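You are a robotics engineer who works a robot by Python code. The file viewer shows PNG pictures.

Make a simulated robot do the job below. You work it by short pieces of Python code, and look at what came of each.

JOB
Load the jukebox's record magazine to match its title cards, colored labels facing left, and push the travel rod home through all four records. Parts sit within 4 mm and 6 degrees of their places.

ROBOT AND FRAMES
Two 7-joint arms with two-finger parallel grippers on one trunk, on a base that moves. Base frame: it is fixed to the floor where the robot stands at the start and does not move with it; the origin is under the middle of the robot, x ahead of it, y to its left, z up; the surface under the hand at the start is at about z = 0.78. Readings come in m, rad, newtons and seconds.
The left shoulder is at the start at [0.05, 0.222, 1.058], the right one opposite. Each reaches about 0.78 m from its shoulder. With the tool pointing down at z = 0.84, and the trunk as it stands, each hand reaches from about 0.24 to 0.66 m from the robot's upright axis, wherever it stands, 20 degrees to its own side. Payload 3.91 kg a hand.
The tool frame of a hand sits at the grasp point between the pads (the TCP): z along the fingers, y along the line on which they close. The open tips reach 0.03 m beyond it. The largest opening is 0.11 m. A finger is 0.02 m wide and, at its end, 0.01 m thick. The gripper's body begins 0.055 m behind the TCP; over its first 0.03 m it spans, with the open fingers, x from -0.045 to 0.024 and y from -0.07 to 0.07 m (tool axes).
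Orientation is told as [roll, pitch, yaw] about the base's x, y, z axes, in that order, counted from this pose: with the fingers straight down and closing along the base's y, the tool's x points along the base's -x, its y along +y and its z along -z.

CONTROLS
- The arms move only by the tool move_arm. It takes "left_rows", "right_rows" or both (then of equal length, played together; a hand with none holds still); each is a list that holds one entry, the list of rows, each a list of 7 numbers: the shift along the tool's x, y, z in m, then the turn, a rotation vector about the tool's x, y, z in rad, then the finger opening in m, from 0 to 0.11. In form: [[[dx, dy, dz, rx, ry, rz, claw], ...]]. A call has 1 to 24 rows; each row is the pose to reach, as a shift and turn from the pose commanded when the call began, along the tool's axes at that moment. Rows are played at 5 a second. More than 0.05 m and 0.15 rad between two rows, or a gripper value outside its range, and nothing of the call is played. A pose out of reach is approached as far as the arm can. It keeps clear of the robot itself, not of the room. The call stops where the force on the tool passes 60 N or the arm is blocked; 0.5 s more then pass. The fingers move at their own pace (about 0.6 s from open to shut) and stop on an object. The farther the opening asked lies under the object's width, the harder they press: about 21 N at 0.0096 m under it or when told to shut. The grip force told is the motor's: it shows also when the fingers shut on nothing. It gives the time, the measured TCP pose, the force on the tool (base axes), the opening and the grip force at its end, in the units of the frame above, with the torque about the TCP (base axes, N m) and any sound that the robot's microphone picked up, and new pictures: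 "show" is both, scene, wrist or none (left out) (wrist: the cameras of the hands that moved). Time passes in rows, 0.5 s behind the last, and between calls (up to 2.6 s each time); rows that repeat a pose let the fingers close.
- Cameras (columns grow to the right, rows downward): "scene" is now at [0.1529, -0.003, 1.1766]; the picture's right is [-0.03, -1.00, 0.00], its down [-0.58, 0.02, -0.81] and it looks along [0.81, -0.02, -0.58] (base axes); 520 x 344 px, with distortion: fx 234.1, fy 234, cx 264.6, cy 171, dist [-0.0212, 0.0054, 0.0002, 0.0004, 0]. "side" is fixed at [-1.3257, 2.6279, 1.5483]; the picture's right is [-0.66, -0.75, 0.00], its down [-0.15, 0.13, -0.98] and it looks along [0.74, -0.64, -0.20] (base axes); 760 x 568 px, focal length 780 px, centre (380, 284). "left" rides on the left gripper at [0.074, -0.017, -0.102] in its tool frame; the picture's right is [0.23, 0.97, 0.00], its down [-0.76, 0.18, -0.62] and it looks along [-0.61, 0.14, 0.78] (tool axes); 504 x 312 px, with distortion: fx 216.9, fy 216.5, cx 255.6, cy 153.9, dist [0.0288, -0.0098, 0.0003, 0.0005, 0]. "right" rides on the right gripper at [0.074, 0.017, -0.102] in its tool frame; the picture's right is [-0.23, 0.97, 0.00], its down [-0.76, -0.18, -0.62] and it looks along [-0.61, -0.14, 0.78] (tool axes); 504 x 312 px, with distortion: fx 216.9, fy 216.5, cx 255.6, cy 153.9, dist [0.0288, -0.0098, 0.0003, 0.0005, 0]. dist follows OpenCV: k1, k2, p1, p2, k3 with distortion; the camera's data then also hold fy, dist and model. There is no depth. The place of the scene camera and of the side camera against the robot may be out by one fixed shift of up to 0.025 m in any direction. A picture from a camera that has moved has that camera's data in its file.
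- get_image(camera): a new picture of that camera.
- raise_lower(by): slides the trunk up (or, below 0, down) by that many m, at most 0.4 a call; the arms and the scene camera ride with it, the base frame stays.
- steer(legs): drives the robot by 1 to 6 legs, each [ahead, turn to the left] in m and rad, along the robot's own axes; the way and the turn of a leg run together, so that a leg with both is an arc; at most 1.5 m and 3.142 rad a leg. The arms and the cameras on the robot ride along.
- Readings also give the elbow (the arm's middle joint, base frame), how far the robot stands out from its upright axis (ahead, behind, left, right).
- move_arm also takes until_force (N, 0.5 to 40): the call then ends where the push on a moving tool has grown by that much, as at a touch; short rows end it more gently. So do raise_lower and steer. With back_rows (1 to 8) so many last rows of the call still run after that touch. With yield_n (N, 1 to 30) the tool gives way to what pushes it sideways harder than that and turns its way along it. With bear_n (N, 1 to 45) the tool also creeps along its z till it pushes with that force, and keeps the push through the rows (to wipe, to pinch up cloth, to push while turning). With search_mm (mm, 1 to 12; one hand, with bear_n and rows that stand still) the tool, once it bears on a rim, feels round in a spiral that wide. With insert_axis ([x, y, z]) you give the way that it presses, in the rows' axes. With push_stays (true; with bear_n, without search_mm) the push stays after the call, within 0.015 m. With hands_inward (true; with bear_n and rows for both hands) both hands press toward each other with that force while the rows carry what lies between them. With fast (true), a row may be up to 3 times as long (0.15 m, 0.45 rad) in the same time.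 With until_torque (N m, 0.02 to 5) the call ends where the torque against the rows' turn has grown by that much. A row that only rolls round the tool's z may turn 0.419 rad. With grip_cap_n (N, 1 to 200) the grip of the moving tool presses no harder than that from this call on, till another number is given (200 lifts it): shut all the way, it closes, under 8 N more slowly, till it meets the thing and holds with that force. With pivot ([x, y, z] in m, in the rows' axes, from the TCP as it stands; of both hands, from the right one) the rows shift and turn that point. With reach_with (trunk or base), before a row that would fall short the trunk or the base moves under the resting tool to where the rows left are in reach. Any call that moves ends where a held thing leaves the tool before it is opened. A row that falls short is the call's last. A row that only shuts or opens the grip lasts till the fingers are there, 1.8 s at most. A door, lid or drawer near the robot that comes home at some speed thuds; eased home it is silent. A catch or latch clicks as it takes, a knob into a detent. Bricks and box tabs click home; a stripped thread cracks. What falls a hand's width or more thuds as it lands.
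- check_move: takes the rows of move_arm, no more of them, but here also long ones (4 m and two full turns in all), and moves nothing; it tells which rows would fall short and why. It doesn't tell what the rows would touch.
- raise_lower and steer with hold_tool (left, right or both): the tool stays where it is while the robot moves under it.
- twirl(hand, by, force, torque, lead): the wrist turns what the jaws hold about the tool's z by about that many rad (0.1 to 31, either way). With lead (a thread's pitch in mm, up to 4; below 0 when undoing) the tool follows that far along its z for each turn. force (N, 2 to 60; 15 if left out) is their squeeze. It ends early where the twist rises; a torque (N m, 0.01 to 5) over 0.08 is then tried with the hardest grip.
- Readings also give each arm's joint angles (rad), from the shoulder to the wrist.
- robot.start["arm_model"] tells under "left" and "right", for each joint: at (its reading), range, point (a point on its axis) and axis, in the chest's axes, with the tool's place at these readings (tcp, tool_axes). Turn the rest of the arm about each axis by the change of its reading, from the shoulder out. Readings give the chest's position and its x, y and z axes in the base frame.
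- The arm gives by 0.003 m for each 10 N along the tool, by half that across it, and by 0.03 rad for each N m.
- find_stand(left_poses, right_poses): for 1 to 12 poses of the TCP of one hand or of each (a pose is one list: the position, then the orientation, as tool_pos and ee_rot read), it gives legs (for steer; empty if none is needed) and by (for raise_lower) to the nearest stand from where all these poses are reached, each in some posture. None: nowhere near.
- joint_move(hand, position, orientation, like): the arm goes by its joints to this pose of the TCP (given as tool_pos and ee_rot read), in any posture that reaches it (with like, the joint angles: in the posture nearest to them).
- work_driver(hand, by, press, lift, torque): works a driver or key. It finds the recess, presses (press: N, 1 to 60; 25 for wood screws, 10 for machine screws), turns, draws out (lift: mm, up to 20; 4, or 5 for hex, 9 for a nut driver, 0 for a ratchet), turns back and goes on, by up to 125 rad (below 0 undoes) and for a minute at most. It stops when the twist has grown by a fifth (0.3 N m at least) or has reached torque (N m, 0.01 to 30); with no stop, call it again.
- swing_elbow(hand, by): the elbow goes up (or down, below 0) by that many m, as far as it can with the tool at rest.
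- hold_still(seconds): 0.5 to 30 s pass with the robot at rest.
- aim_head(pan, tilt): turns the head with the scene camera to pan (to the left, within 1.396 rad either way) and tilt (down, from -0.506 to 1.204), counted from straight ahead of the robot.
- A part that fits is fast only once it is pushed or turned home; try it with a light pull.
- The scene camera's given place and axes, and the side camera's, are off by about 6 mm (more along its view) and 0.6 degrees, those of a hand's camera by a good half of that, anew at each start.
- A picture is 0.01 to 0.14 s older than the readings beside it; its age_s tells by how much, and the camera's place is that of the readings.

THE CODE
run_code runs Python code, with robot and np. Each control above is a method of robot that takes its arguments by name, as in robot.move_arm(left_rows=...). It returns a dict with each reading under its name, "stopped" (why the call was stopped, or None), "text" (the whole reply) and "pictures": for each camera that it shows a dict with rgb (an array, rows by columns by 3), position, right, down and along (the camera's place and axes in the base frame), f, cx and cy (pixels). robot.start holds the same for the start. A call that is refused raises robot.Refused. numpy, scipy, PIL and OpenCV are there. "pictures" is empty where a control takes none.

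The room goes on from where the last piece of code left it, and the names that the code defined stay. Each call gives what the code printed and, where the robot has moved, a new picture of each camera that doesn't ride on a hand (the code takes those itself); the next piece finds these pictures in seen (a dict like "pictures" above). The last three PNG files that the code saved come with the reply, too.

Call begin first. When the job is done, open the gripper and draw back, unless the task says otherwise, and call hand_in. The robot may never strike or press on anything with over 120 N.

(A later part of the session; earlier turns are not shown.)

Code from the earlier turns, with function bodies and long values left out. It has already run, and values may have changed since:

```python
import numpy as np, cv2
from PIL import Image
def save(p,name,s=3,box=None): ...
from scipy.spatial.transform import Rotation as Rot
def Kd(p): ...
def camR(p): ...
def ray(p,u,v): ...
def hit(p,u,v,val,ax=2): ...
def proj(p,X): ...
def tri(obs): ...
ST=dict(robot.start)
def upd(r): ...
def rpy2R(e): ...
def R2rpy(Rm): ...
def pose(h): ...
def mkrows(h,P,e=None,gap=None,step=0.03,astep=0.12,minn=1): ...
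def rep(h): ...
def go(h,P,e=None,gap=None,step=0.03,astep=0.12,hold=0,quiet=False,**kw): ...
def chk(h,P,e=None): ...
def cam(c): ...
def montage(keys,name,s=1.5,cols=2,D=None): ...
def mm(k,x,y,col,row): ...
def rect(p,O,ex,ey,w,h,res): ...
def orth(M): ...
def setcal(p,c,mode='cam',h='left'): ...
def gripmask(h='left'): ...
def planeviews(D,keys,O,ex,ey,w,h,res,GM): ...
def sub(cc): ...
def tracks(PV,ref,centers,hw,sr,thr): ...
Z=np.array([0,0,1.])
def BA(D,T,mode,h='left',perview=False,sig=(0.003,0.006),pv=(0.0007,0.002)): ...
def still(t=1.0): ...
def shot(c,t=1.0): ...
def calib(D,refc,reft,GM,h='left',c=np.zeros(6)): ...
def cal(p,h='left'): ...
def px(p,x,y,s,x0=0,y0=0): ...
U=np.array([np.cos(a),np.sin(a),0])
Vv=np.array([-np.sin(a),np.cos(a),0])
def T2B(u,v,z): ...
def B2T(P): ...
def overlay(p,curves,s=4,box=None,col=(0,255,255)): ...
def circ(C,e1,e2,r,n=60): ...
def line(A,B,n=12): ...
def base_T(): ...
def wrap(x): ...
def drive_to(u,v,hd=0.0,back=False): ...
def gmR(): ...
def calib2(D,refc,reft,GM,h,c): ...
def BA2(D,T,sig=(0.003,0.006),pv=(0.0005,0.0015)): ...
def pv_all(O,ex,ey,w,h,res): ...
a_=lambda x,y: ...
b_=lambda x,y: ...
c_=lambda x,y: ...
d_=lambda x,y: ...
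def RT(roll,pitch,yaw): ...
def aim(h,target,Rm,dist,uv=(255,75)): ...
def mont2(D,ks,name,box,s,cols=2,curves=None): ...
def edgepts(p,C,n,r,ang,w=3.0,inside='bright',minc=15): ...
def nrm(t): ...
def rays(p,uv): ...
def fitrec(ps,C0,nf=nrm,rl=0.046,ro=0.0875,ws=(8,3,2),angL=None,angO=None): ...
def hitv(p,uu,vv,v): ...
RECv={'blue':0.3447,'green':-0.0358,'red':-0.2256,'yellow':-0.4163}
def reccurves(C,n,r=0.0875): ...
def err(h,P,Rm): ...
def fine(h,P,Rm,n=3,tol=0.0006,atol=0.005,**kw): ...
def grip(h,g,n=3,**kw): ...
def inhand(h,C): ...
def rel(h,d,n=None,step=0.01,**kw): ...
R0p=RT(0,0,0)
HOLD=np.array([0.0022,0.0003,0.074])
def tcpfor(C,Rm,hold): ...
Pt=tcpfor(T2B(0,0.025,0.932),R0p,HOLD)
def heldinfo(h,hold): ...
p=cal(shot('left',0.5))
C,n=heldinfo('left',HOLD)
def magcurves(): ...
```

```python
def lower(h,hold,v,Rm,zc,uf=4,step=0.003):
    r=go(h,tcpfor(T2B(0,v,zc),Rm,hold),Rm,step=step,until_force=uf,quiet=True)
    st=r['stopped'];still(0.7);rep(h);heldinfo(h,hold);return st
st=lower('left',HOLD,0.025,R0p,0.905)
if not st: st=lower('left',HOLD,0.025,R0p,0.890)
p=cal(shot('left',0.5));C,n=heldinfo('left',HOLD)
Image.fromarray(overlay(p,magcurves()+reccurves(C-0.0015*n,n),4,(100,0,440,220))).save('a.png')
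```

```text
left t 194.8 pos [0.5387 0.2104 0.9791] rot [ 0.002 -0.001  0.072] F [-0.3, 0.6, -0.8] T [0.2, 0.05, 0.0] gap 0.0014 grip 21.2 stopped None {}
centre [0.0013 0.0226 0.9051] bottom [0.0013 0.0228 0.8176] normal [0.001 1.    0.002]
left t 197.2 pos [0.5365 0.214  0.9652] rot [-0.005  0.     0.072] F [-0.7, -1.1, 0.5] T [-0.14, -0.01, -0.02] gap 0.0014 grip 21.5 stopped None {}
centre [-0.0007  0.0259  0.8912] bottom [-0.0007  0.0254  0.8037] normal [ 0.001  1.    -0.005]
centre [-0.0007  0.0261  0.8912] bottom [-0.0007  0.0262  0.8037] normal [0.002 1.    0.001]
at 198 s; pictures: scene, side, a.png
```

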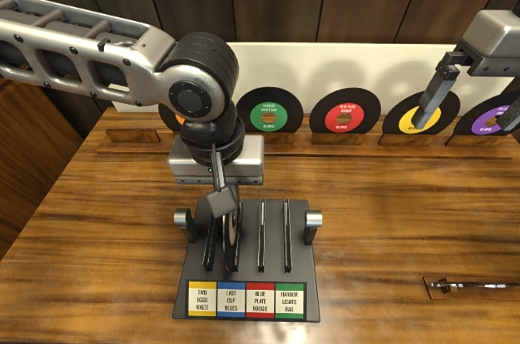

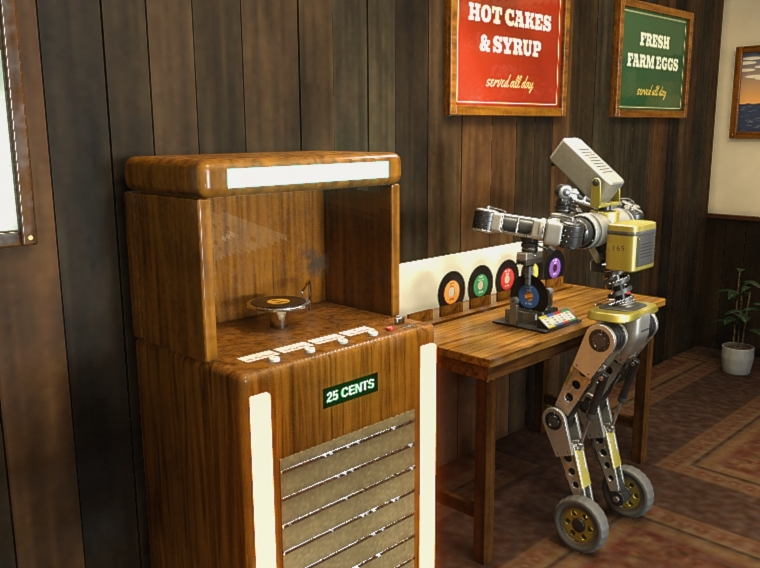

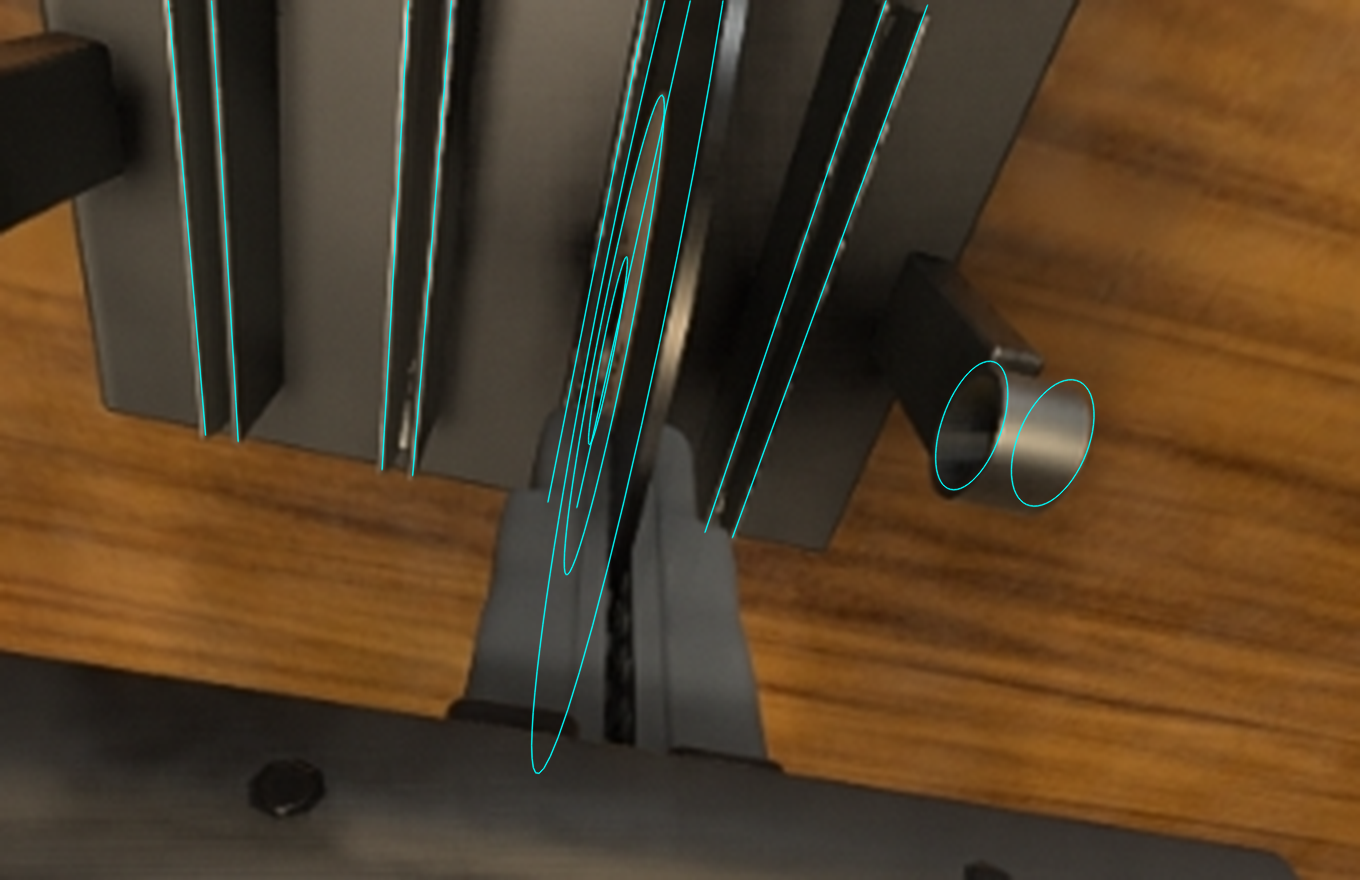

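```python
r=rel('left',(0.0003,-0.0005,-0.012),step=0.001,until_force=3)
still(0.7);rep('left');heldinfo('left',HOLD)
```

```text
left t 199.4 pos [0.5349 0.2136 0.9617] rot [0.001 0.002 0.071] F [0.9, -0.1, -0.2] T [-0.11, -0.01, 0.0] gap 0.0014 grip 20.5 stopped stopped in row 6 (left hand): the force on the tool changed by as much as was asked; the commanded pose now lies on the row's line, as far along as the tool got {}
left t 200.2 pos [0.5349 0.2136 0.9617] rot [0.003 0.002 0.071] F [1.0, -0.3, 0.0] T [-0.1, -0.03, -0.04] gap 0.0014 grip 21.4 stopped None {}
centre [-0.0024  0.0262  0.8877] bottom [-0.0024  0.0265  0.8002] normal [0.002 1.    0.003]
at 200 s; pictures: scene, side
```

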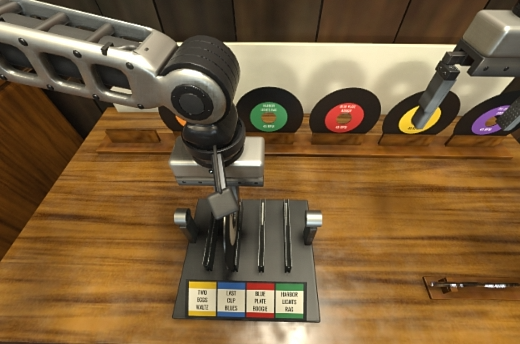

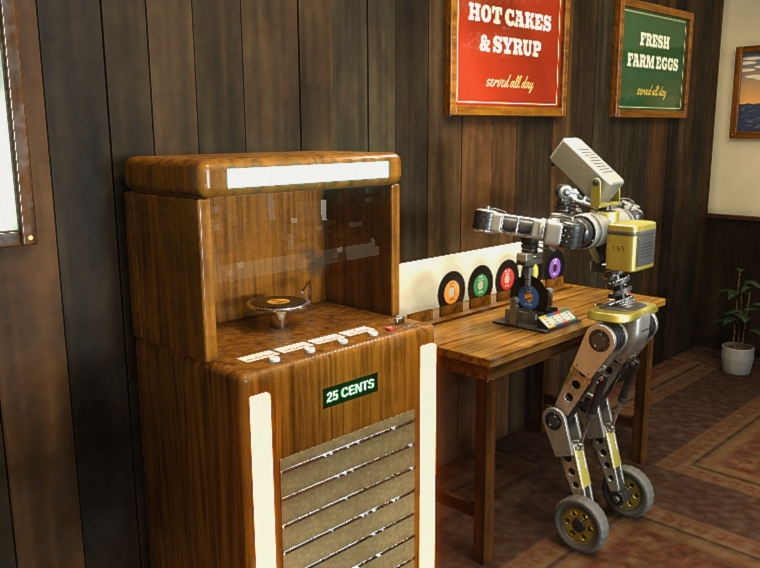

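```python
grip('left',0.008,3);grip('left',0.025,3)
p=cal(shot('left',0.7))
Image.fromarray(overlay(p,magcurves()+reccurves(T2B(0,0.025-0.0015,0.8854),Vv),4,(100,0,440,220))).save('a.png')
rel('left',(0,0,0.085),step=0.012)
go('left',T2B(-0.03,0.20,1.06),RT(0,0,-0.9),gap=0.06)
p=cal(shot('left'));B1=p
Image.fromarray(overlay(p,magcurves()+reccurves(T2B(0,0.0265,0.8854),Vv),4,(100,0,440,220))).save('b.png')
```

```text
left t 201.2 pos [0.535  0.2136 0.9617] rot [0.003 0.002 0.071] F [0.7, -0.4, -0.7] T [-0.01, 0.0, -0.01] gap 0.0071 grip 0.0 stopped None {}
left t 202.2 pos [0.5349 0.2136 0.9617] rot [0.003 0.002 0.071] F [-0.4, 0.7, -0.5] T [-0.01, 0.0, 0.01] gap 0.0253 grip 0.0 stopped None {}
left t 204.8 pos [0.5374 0.2136 1.0457] rot [0.003 0.002 0.071] F [0.6, 0.6, -0.4] T [0.01, 0.01, -0.01] gap 0.0253 grip 0.1 stopped None {}
left t 206.8 pos [0.4885 0.3845 1.0583] rot [-0.003 -0.005 -0.83 ] F [0.2, 0.6, 0.0] T [0.04, -0.02, 0.0] gap 0.0602 grip 0.1 stopped None {}
at 208 s; pictures: scene, side, a.png, b.png
```

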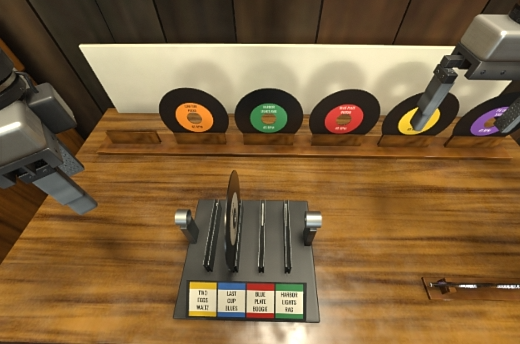

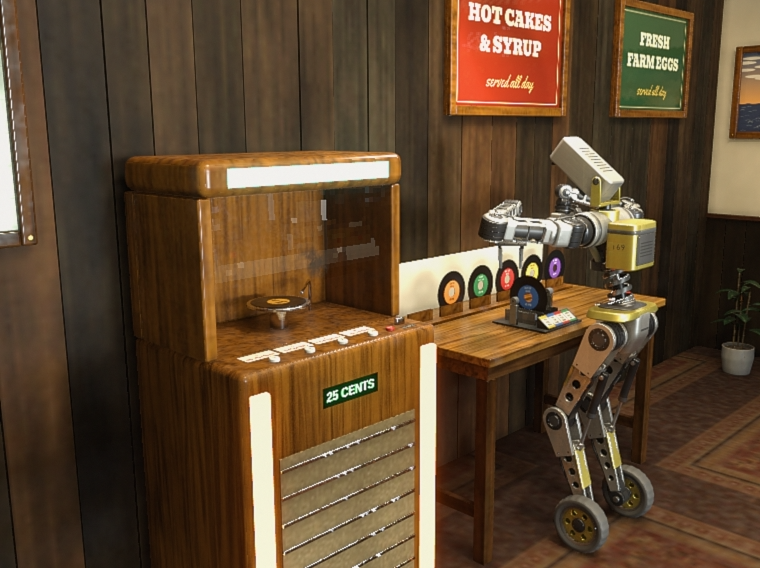

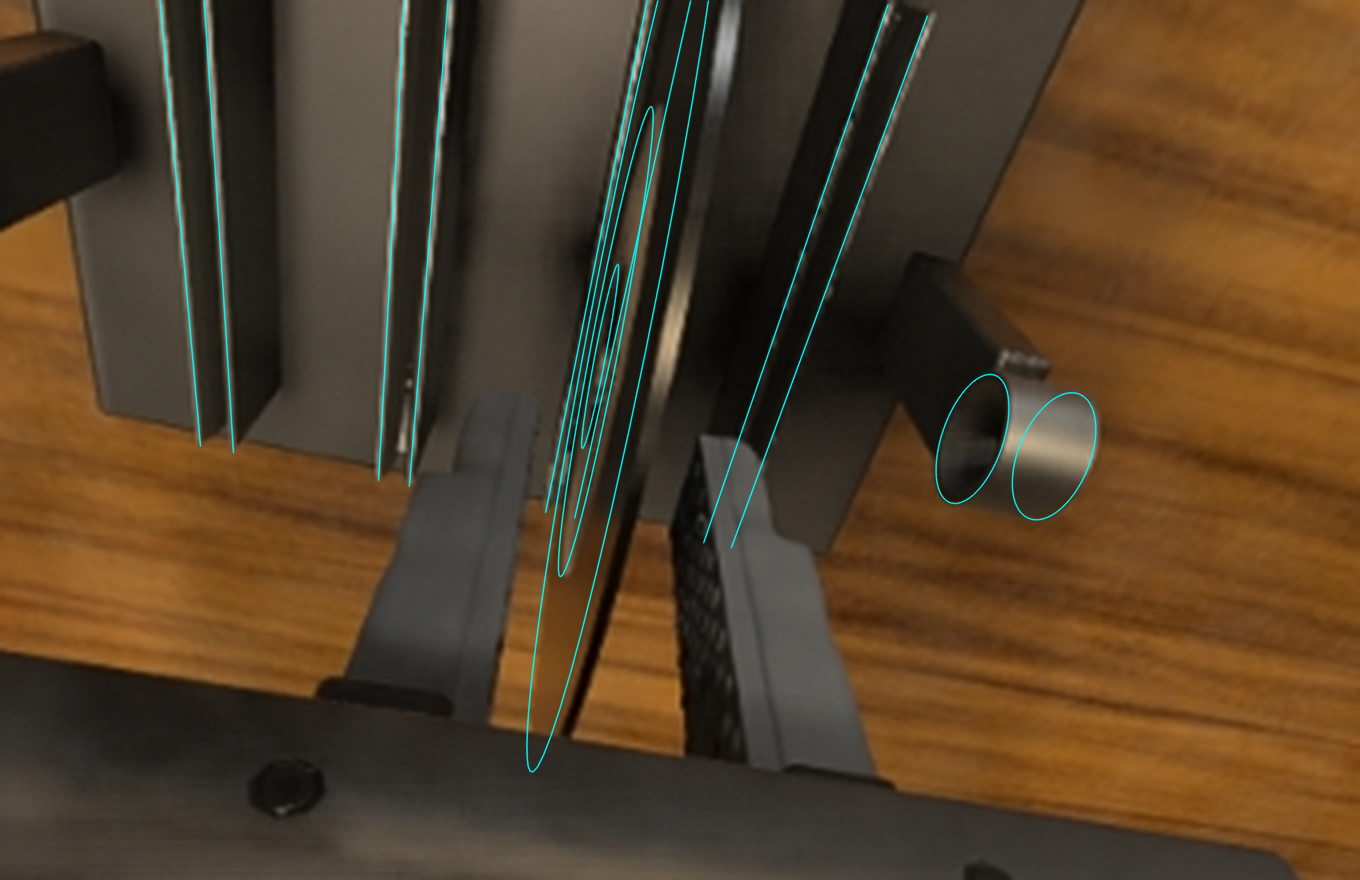

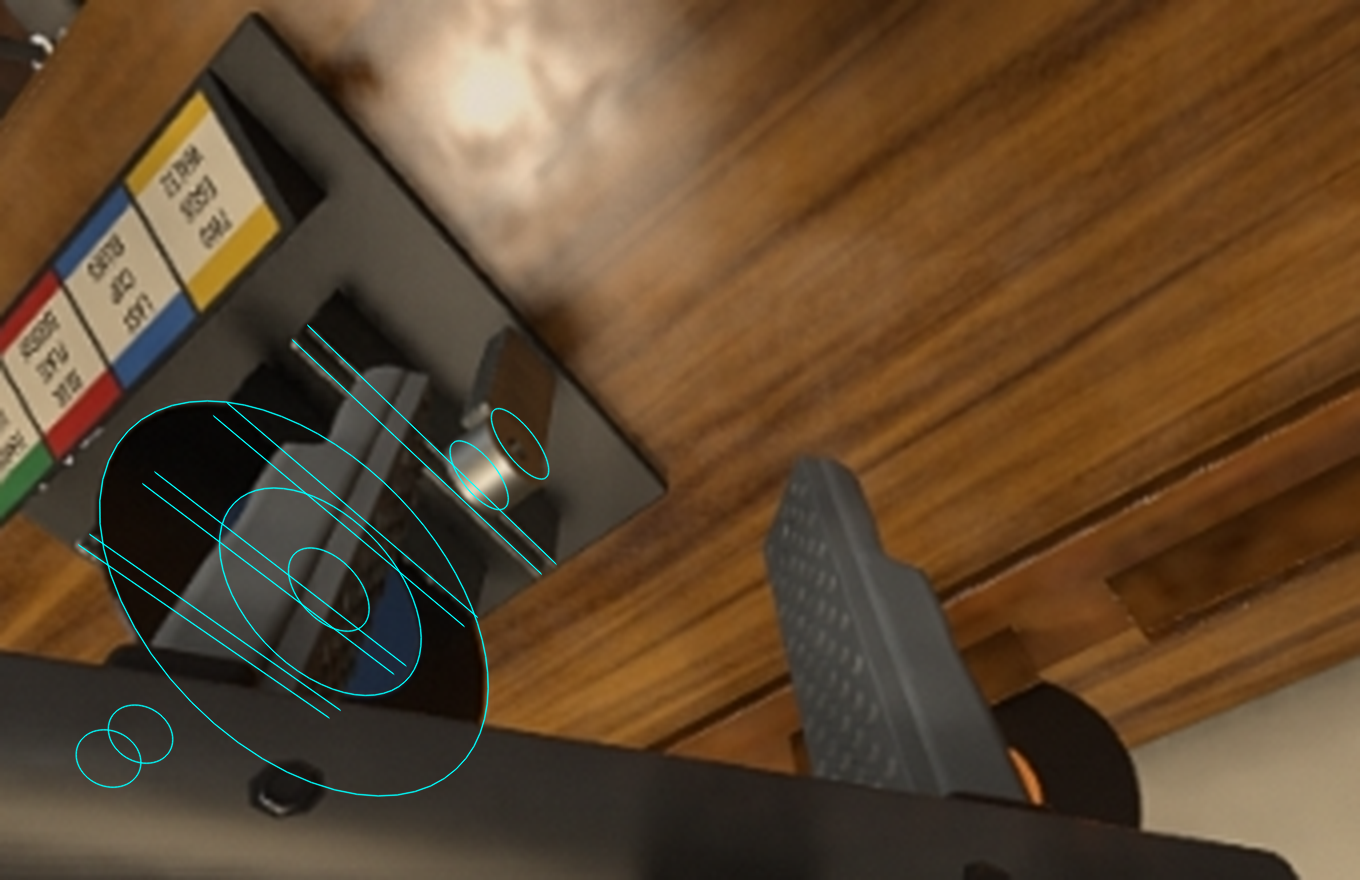

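```python
go('left',T2B(0.03,0.34,1.08),RT(0,0,0),gap=0.04)
Rq=RT(0,0,-np.pi/2)
go('right',T2B(0.16,-0.40,1.06),Rq,gap=0.04)
go('right',T2B(0.2795,RECv['yellow'],1.03),Rq)
p=cal(shot('right'),'right');rep('right');print(ST['right_joint angles'],ST['chest position'])
Image.fromarray(overlay(p,reccurves(T2B(0.281,RECv['yellow'],0.886),U),4,(100,0,440,220))).save('a.png')
save(p,'b.png',4,(100,0,440,220))
```

```text
left t 209.8 pos [0.544  0.5311 1.0812] rot [-0.006  0.004  0.075] F [0.9, -0.6, -0.5] T [-0.01, -0.04, -0.04] gap 0.0401 grip 0.1 stopped None {}
right t 213.3 pos [ 0.7242 -0.1996  1.0577] rot [ 0.002  0.    -1.496] F [-0.9, 0.0, -0.8] T [0.02, 0.0, -0.01] gap 0.0401 grip 0.2 stopped None {}
right t 214.7 pos [ 0.8474 -0.2058  1.0307] rot [-0.006 -0.001 -1.496] F [-0.3, 0.5, -0.3] T [-0.03, 0.0, -0.01] gap 0.0401 grip 0.0 stopped None {}
right t 215.7 pos [ 0.8474 -0.2066  1.031 ] rot [-0.002 -0.003 -1.495] F [-0.4, -0.5, -0.7] T [0.02, 0.0, -0.02] gap 0.0401 grip 0.1 stopped None {}
[1.588, 0.553, -1.36, 0.524, -1.759, 1.696, -1.607] [0.2191, 0.1379, 1.1797]
at 216 s; pictures: scene, side, a.png, b.png
```

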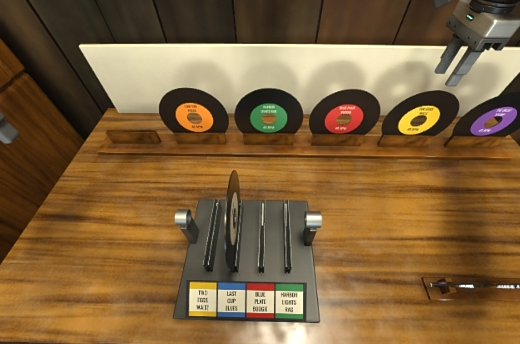

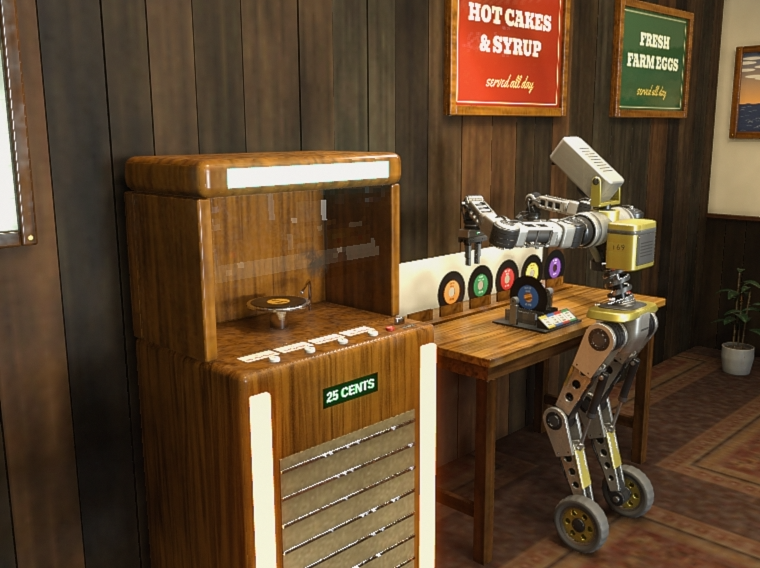

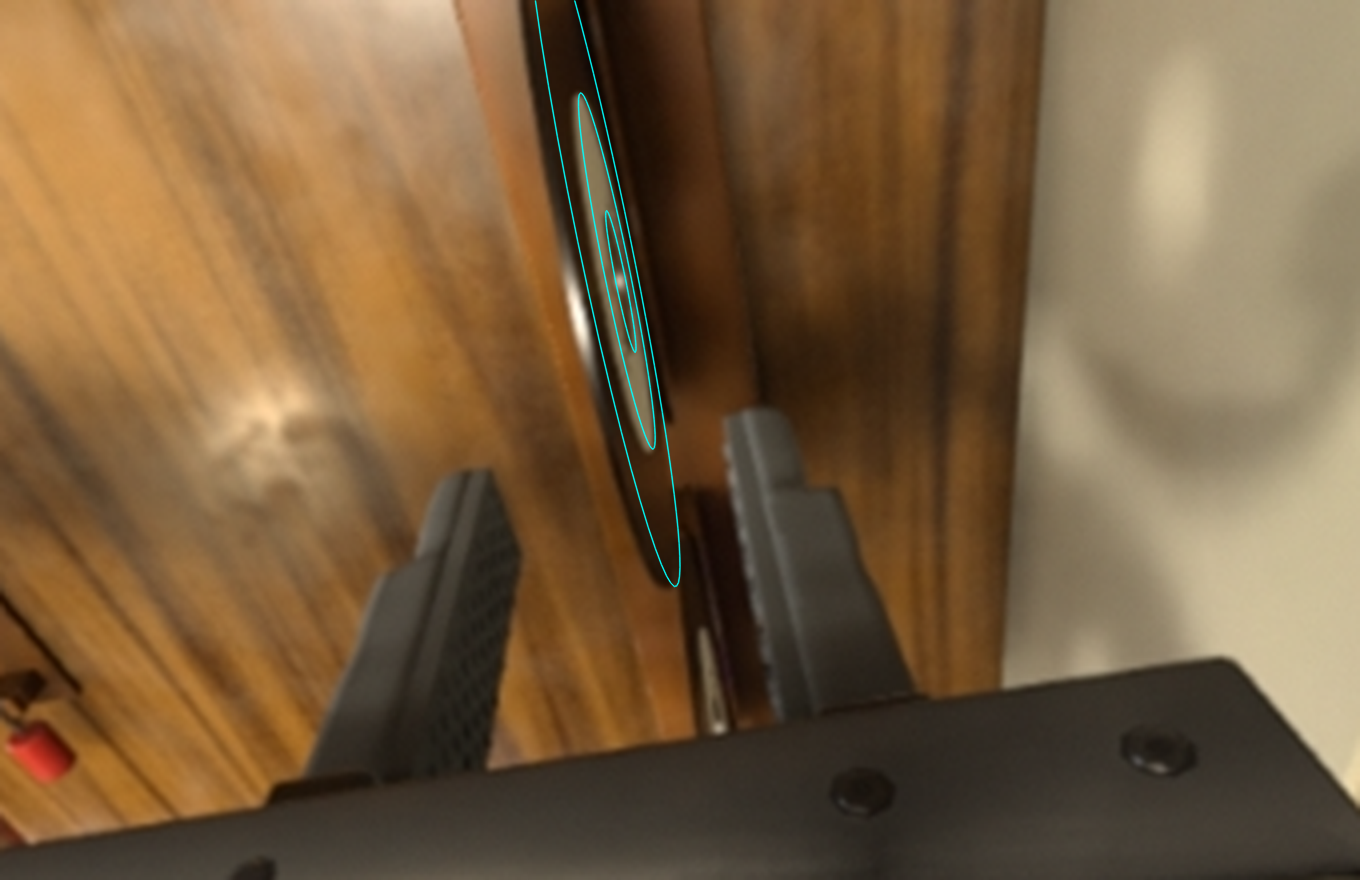

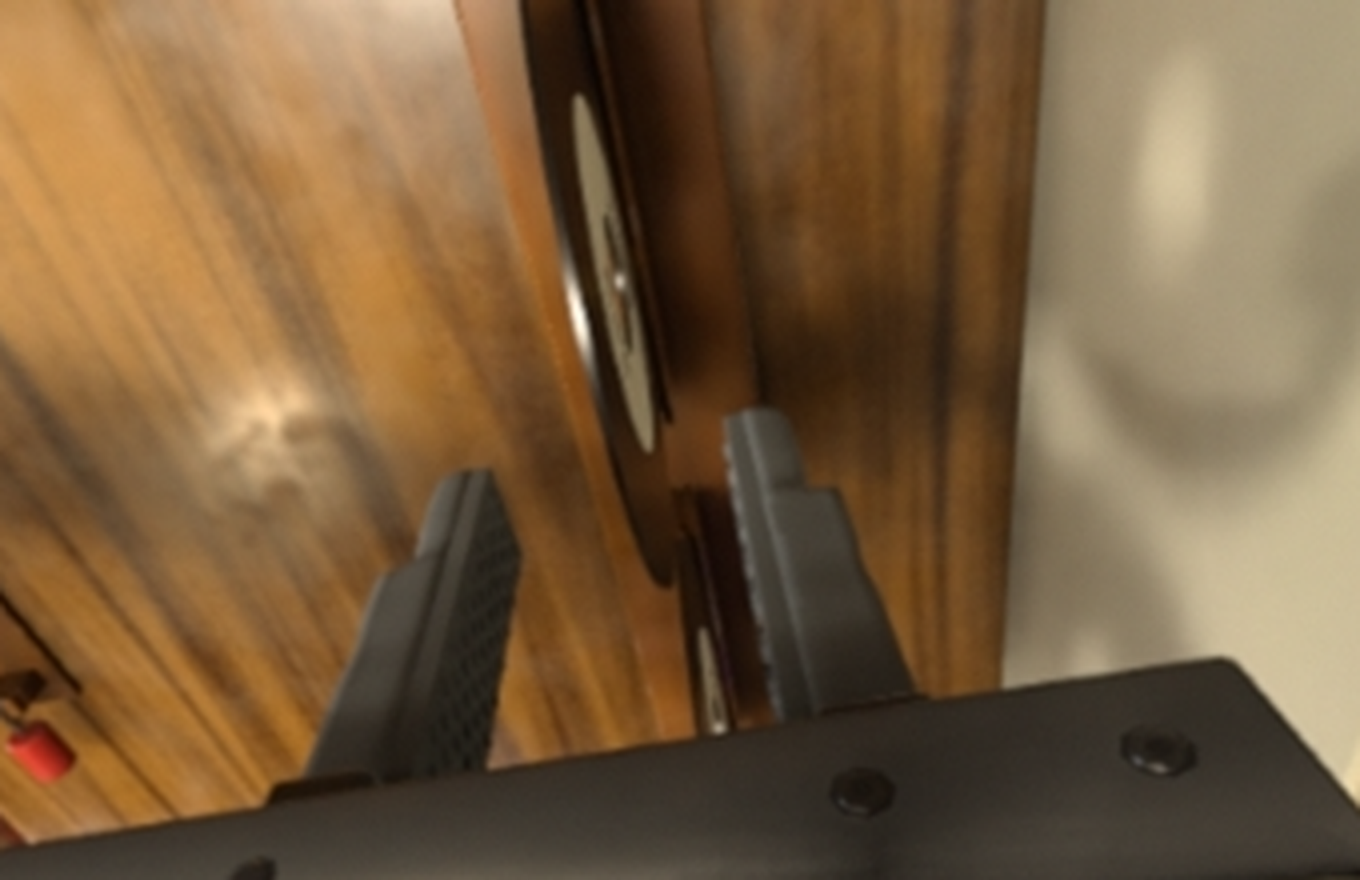

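```python
def finepick(h,P,Rm):
    for i in range(4):
        still(0.7);d,w=err(h,P,Rm);print('err',(d*1000).round(1),(w*1000).round(0))
        if abs(d[0])<0.0008 and np.abs(d).max()<0.0025 and np.abs(w).max()<0.009: return True
        p,R_=pose(h);go(h,p+0.7*(P-p),Rot.from_rotvec(0.6*Rot.from_matrix(Rm@R_.T).as_rotvec()).as_matrix()@R_,quiet=True)
    still(0.7);d,w=err(h,P,Rm);print('err',(d*1000).round(1),(w*1000).round(0))
    return abs(d[0])<0.0015
def pick(h,name,Rm,um=0.279):
    Pg=T2B(um,RECv[name],0.961)
    r=go(h,Pg,Rm,gap=0.03,step=0.01,until_force=5)
    if r['stopped'] or not finepick(h,Pg,Rm): print('not closing');return None
    grip(h,0.008);grip(h,0.0,4);still(0.7);rep(h)
    hold=inhand(h,T2B(um,RECv[name],0.886));print('hold',hold);hold[1]=0
    rel(h,(0,0,0.07),until_force=8)
    p=cal(shot(h,0.7),h);rep(h);P_,R_=pose(h)
    Image.fromarray(overlay(p,reccurves(P_+R_@(hold+[0,0.0015 if h=='right' else -0.0015,0]),R_[:,1]),4,(100,0,440,220))).save('a.png')
    return hold
HY=pick('right','yellow',Rq)
```

```text
right t 219.0 pos [ 0.8446 -0.208   0.961 ] rot [-0.004  0.001 -1.5  ] F [0.1, 0.0, 0.2] T [0.04, -0.01, 0.02] gap 0.0297 grip 0.1 stopped None {}
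err [ 0.8  0.9 -0.4] [-1. -4.  2.]
right t 220.6 pos [ 0.8448 -0.2077  0.9614] rot [-0.004  0.001 -1.5  ] F [-0.3, 0.8, 0.1] T [0.02, 0.03, 0.0] gap 0.0079 grip 0.0 stopped None {}
right t 221.8 pos [ 0.845  -0.2077  0.9614] rot [-0.002  0.001 -1.5  ] F [0.1, 1.4, -0.2] T [0.0, -0.03, 0.01] gap 0.0013 grip 21.4 stopped None {}
right t 222.5 pos [ 0.845  -0.2077  0.9614] rot [-0.004  0.001 -1.5  ] F [0.2, 0.3, -0.4] T [0.0, -0.05, 0.01] gap 0.0013 grip 21.0 stopped None {}
hold [0.0008 0.0008 0.0754]
right t 225.8 pos [ 0.8457 -0.2063  1.0307] rot [-0.004  0.001 -1.5  ] F [0.2, -0.3, -1.1] T [0.04, -0.04, 0.03] gap 0.0013 grip 21.5 stopped None {}
right t 226.5 pos [ 0.8458 -0.206   1.0309] rot [-0.004  0.001 -1.5  ] F [0.3, -0.5, -1.2] T [-0.03, -0.03, 0.0] gap 0.0013 grip 21.1 stopped None {}
at 226 s; pictures: scene, side, a.png
```

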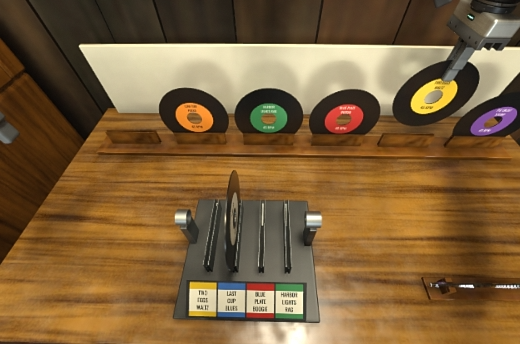

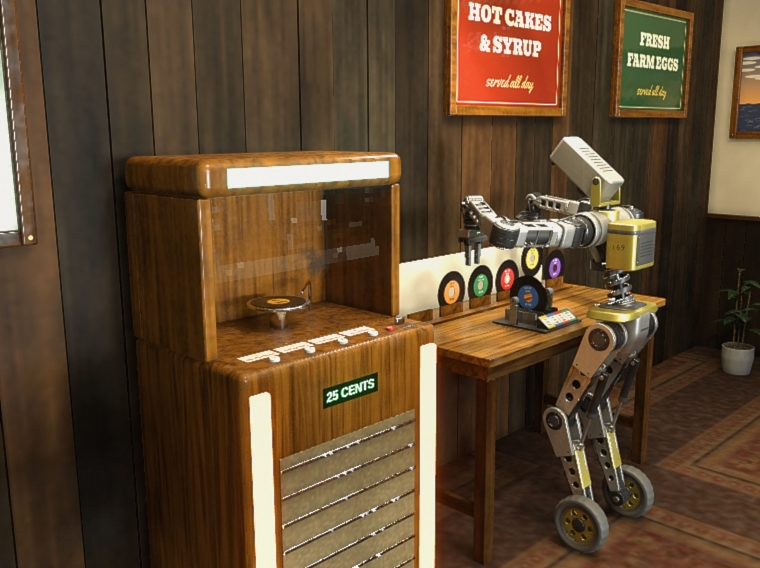

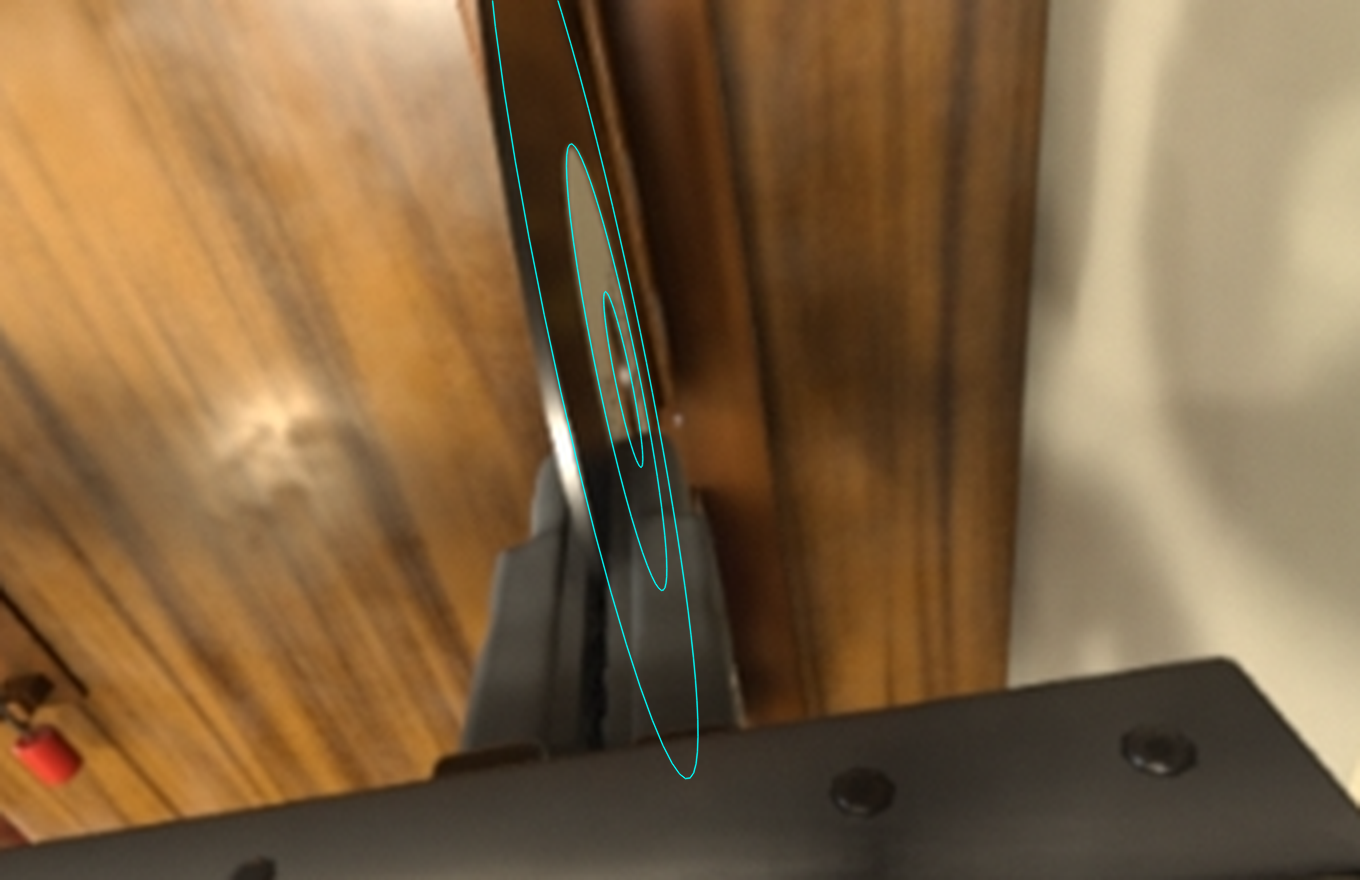

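```python
Rb=RT(0,0,-np.pi)
go('right',T2B(0.14,-0.36,1.10),Rq,step=0.025)
print(chk('right',T2B(0.08,-0.25,1.17),Rb))
go('right',T2B(0.08,-0.25,1.17),Rb,step=0.02,astep=0.1)
print(ST['right_joint angles'],ST['chest position'])
print(chk('right',T2B(0.04,0.075,1.17),Rb));print(chk('right',T2B(0.0,0.075,1.17),Rb));print(chk('right',T2B(0.0,0.075,0.96),Rb))
```

```text
right t 228.3 pos [ 0.7019 -0.1604  1.0997] rot [ 0.002 -0.002 -1.501] F [-0.1, -0.3, -0.5] T [-0.01, 0.03, 0.01] gap 0.0013 grip 21.4 stopped None {}
every row is in reach
right t 232.0 pos [ 0.6335 -0.0574  1.1686] rot [-0.004  0.001 -3.072] F [0.1, 0.9, -0.7] T [-0.03, -0.02, -0.02] gap 0.0013 grip 21.2 stopped None {}
[2.046, 0.908, -1.571, 1.822, -1.183, 1.85, 0.979] [0.2203, 0.1384, 1.1815]
every row is in reach
every row is in reach
every row is in reach
at 232 s; pictures: scene, side
```

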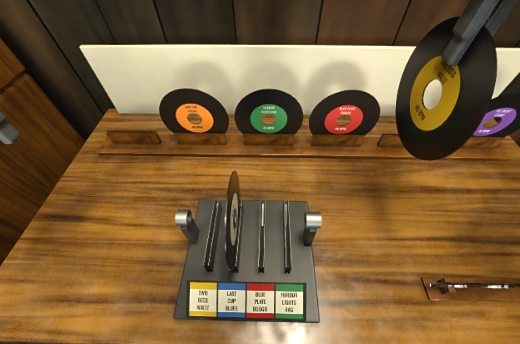

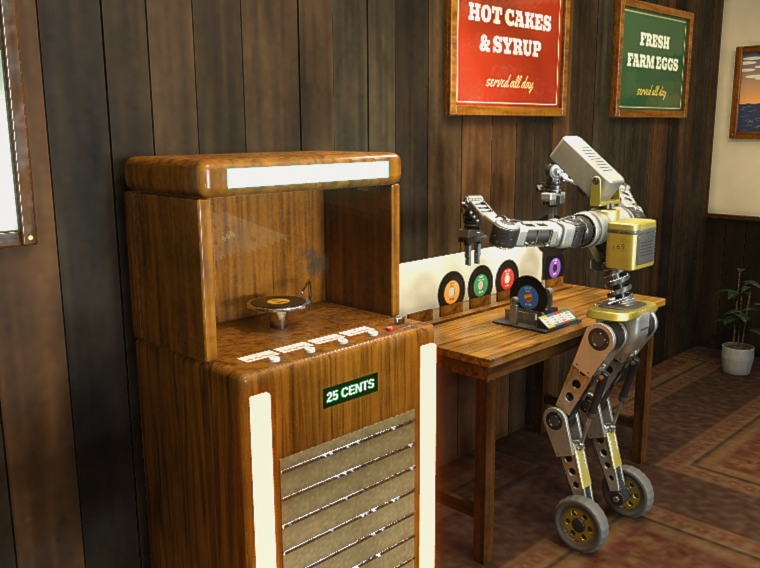

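```python
upd(robot.aim_head(pan=0.0,tilt=0.62))
def hover(h,hold,v,Rm,zhi=1.17):
    go(h,T2B(0.06,v,zhi),Rm,step=0.02)
    go(h,tcpfor(T2B(0.02,v,0.99),Rm,hold),Rm,step=0.015,until_force=6)
    Pt=tcpfor(T2B(0,v,0.932),Rm,hold)
    go(h,Pt,Rm,step=0.01,until_force=6)
    for i in range(4):
        still(0.7);d,w=err(h,Pt,Rm);print('err',(d*1000).round(1),(w*1000).round(0))
        if abs(d[1])<0.0007 and np.abs(d).max()<0.002 and np.abs(w).max()<0.007: break
        p,R_=pose(h);go(h,p+0.7*(Pt-p),Rot.from_rotvec(0.6*Rot.from_matrix(Rm@R_.T).as_rotvec()).as_matrix()@R_,quiet=True)
    look(h,hold)
def look(h,hold,name='a.png'):
    p=cal(shot(h,0.7),h);C,n=heldinfo(h,hold)
    Image.fromarray(overlay(p,magcurves()+reccurves(C+(0.0015 if h=='right' else -0.0015)*n,n),4,(100,0,440,220))).save(name);save(p,'b.png',4,(100,0,440,220))
hover('right',HY,0.075,Rb)
```

```text
right t 237.0 pos [0.5907 0.2679 1.1722] rot [-0.002  0.002 -3.064] F [-0.2, -0.8, -0.4] T [0.01, 0.01, -0.02] gap 0.0013 grip 20.8 stopped None {}
right t 241.9 pos [0.5525 0.2651 1.0633] rot [-0.003  0.002 -3.064] F [0.5, 0.1, -1.0] T [0.0, 0.02, 0.03] gap 0.0013 grip 21.5 stopped None {}
right t 244.8 pos [0.5287 0.261  1.0099] rot [ 0.006 -0.005 -3.078] F [-0.7, 0.6, 0.0] T [-0.01, -0.04, 0.02] gap 0.0013 grip 20.9 stopped None {}
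err [ 2.1  1.6 -2.5] [ 5. -6.  7.]
err [1.  1.4 1.1] [ 4.  4. -3.]
err [-1.3 -0.2 -0.7] [-3. -7.  0.]
centre [0.0008 0.0755 0.9328] bottom [0.0008 0.0757 0.8453] normal [-0.0004 -1.     -0.003 ]
at 249 s; pictures: scene, side, a.png, b.png
```

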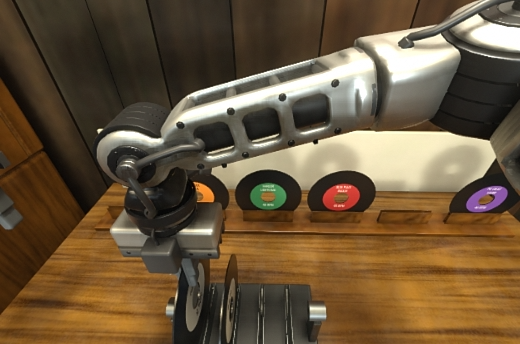

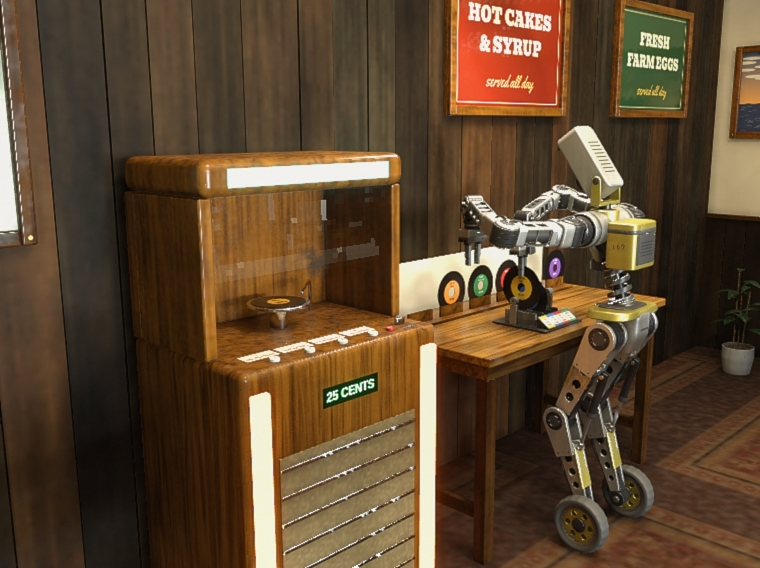

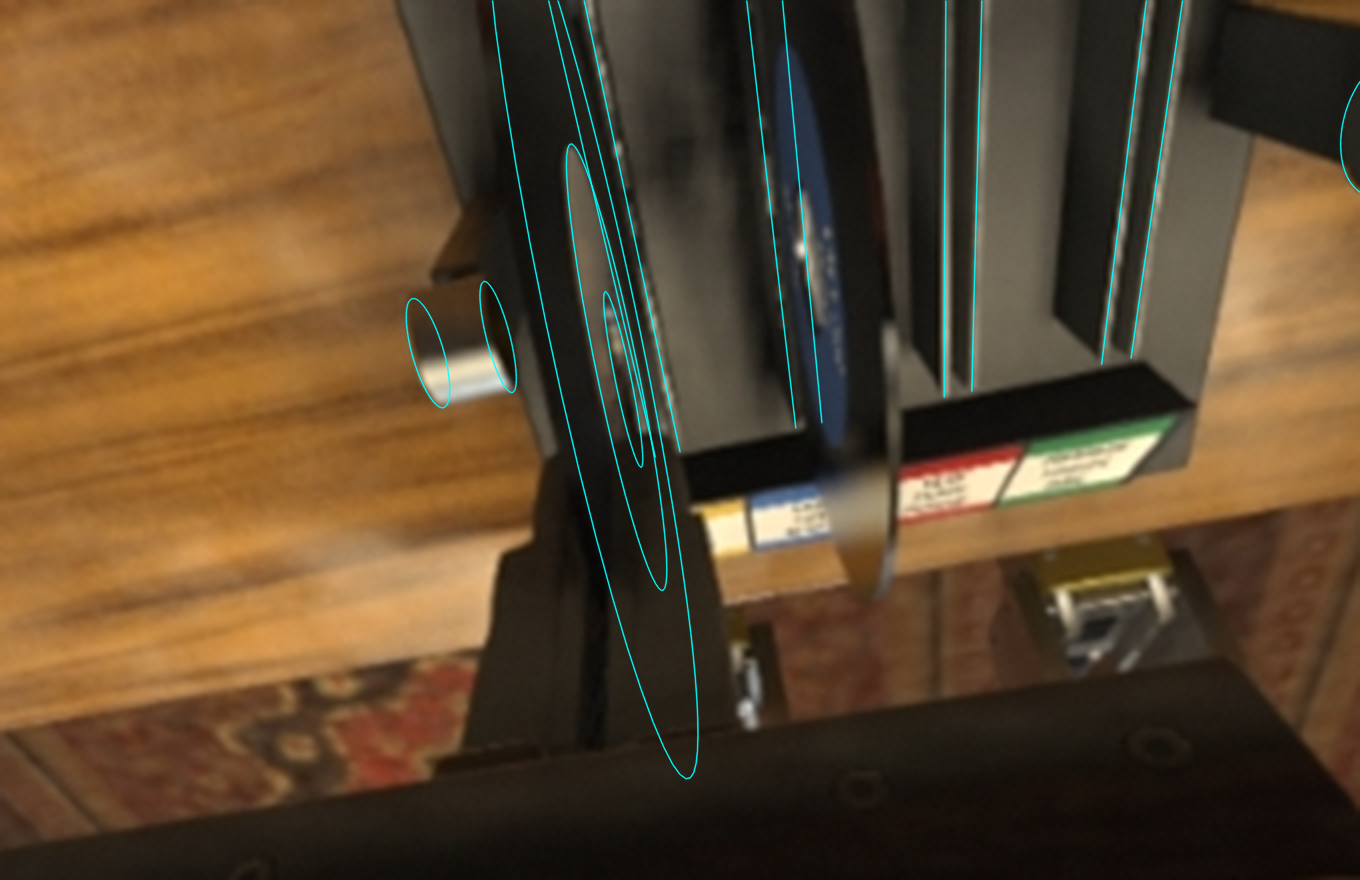

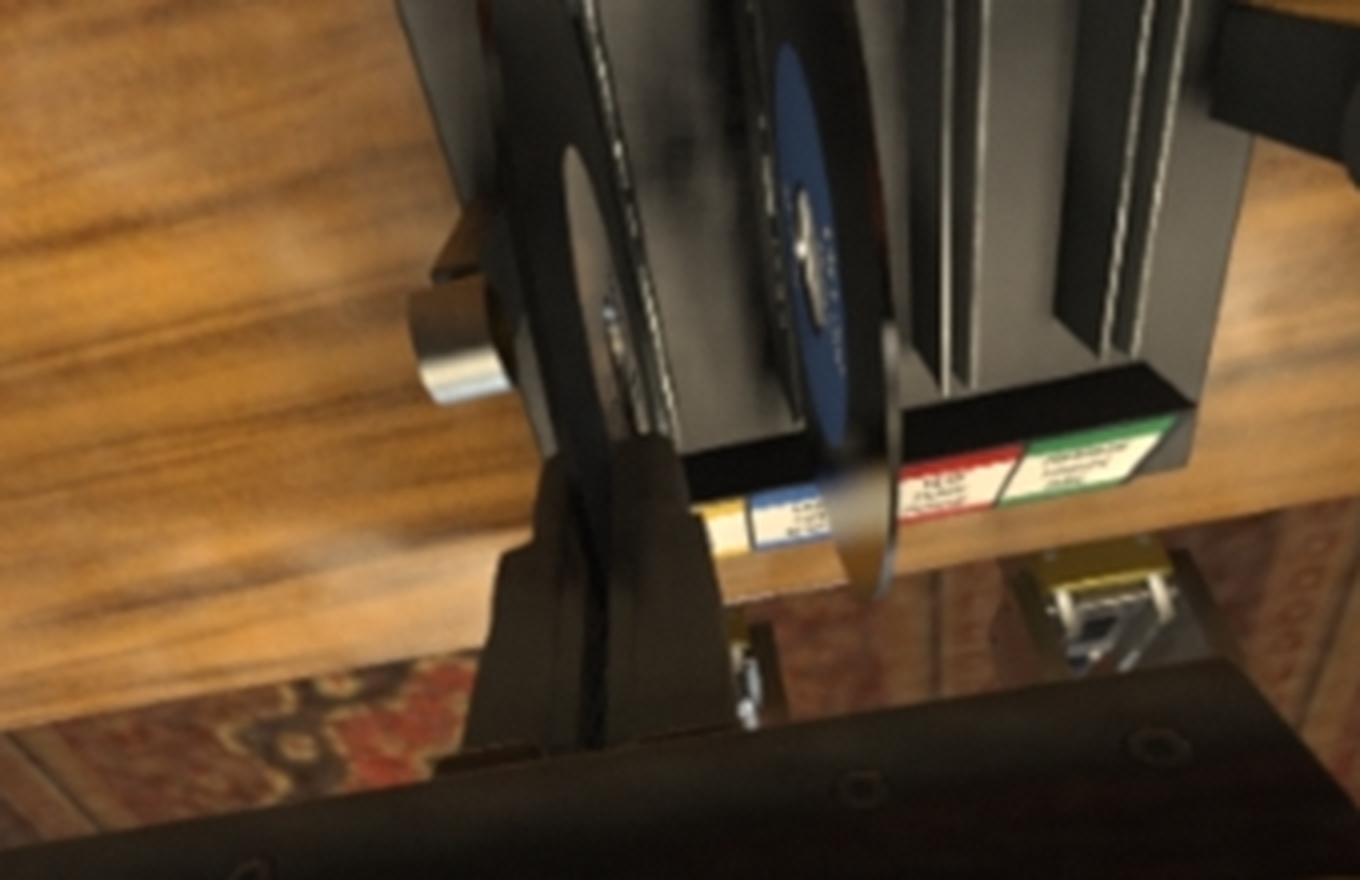

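```python
def lower2(h,hold,v,Rm,zc,uf=4,step=0.003,k=0.6):
    p,R_=pose(h);Pt=tcpfor(T2B(0,v,zc),R_,hold);Pm=p+k*(Pt-p);Pm[2]=Pt[2]
    Rt=Rot.from_rotvec(0.4*Rot.from_matrix(Rm@R_.T).as_rotvec()).as_matrix()@R_
    r=go(h,Pm,Rt,step=step,until_force=uf,quiet=True)
    st=r['stopped'];still(0.7);rep(h);heldinfo(h,hold);return st
def seat(h,hold,v,Rm):
    for zc in (0.912,0.892):
        if lower2(h,hold,v,Rm,zc): return False
    return lower2(h,hold,v,Rm,0.880,uf=3,step=0.001)
print(seat('right',HY,0.0747,Rb));look('right',HY)
```

```text
right t 251.1 pos [0.5317 0.2636 0.9877] rot [-0.001  0.003 -3.069] F [0.0, -0.4, 0.4] T [-0.06, 0.02, 0.01] gap 0.0013 grip 20.7 stopped None {}
centre [0.0013 0.0758 0.9123] bottom [0.0013 0.0759 0.8248] normal [-0.0004 -1.     -0.001 ]
right t 253.6 pos [0.5297 0.2624 0.966 ] rot [-0.001  0.003 -3.069] F [-0.4, 0.6, -0.6] T [0.01, 0.01, 0.0] gap 0.0013 grip 21.3 stopped None {}
centre [-0.0007  0.0748  0.8906] bottom [-0.0007  0.0749  0.8031] normal [-0.0004 -1.     -0.001 ]
right t 255.6 pos [0.5288 0.2624 0.9628] rot [-0.001  0.004 -3.069] F [0.0, -0.6, 0.2] T [-0.02, -0.03, -0.02] gap 0.0013 grip 20.6 stopped stopped in row 7 (right hand): the force on the tool changed by as much as was asked; the commanded pose now lies on the row's line, as far along as the tool got {}
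right t 256.3 pos [0.5288 0.2624 0.9628] rot [-0.001  0.004 -3.069] F [0.6, -0.2, 0.2] T [0.0, -0.03, -0.02] gap 0.0013 grip 21.0 stopped None {}
centre [-0.0016  0.0749  0.8874] bottom [-0.0016  0.0749  0.7999] normal [-0.0004 -1.     -0.001 ]
stopped in row 7 (right hand): the force on the tool changed by as much as was asked; the commanded pose now lies on the row's line, as far along as the tool got
centre [-0.0016  0.0749  0.8874] bottom [-0.0016  0.0749  0.7999] normal [-0.0004 -1.     -0.001 ]
at 257 s; pictures: scene, side, a.png, b.png
```

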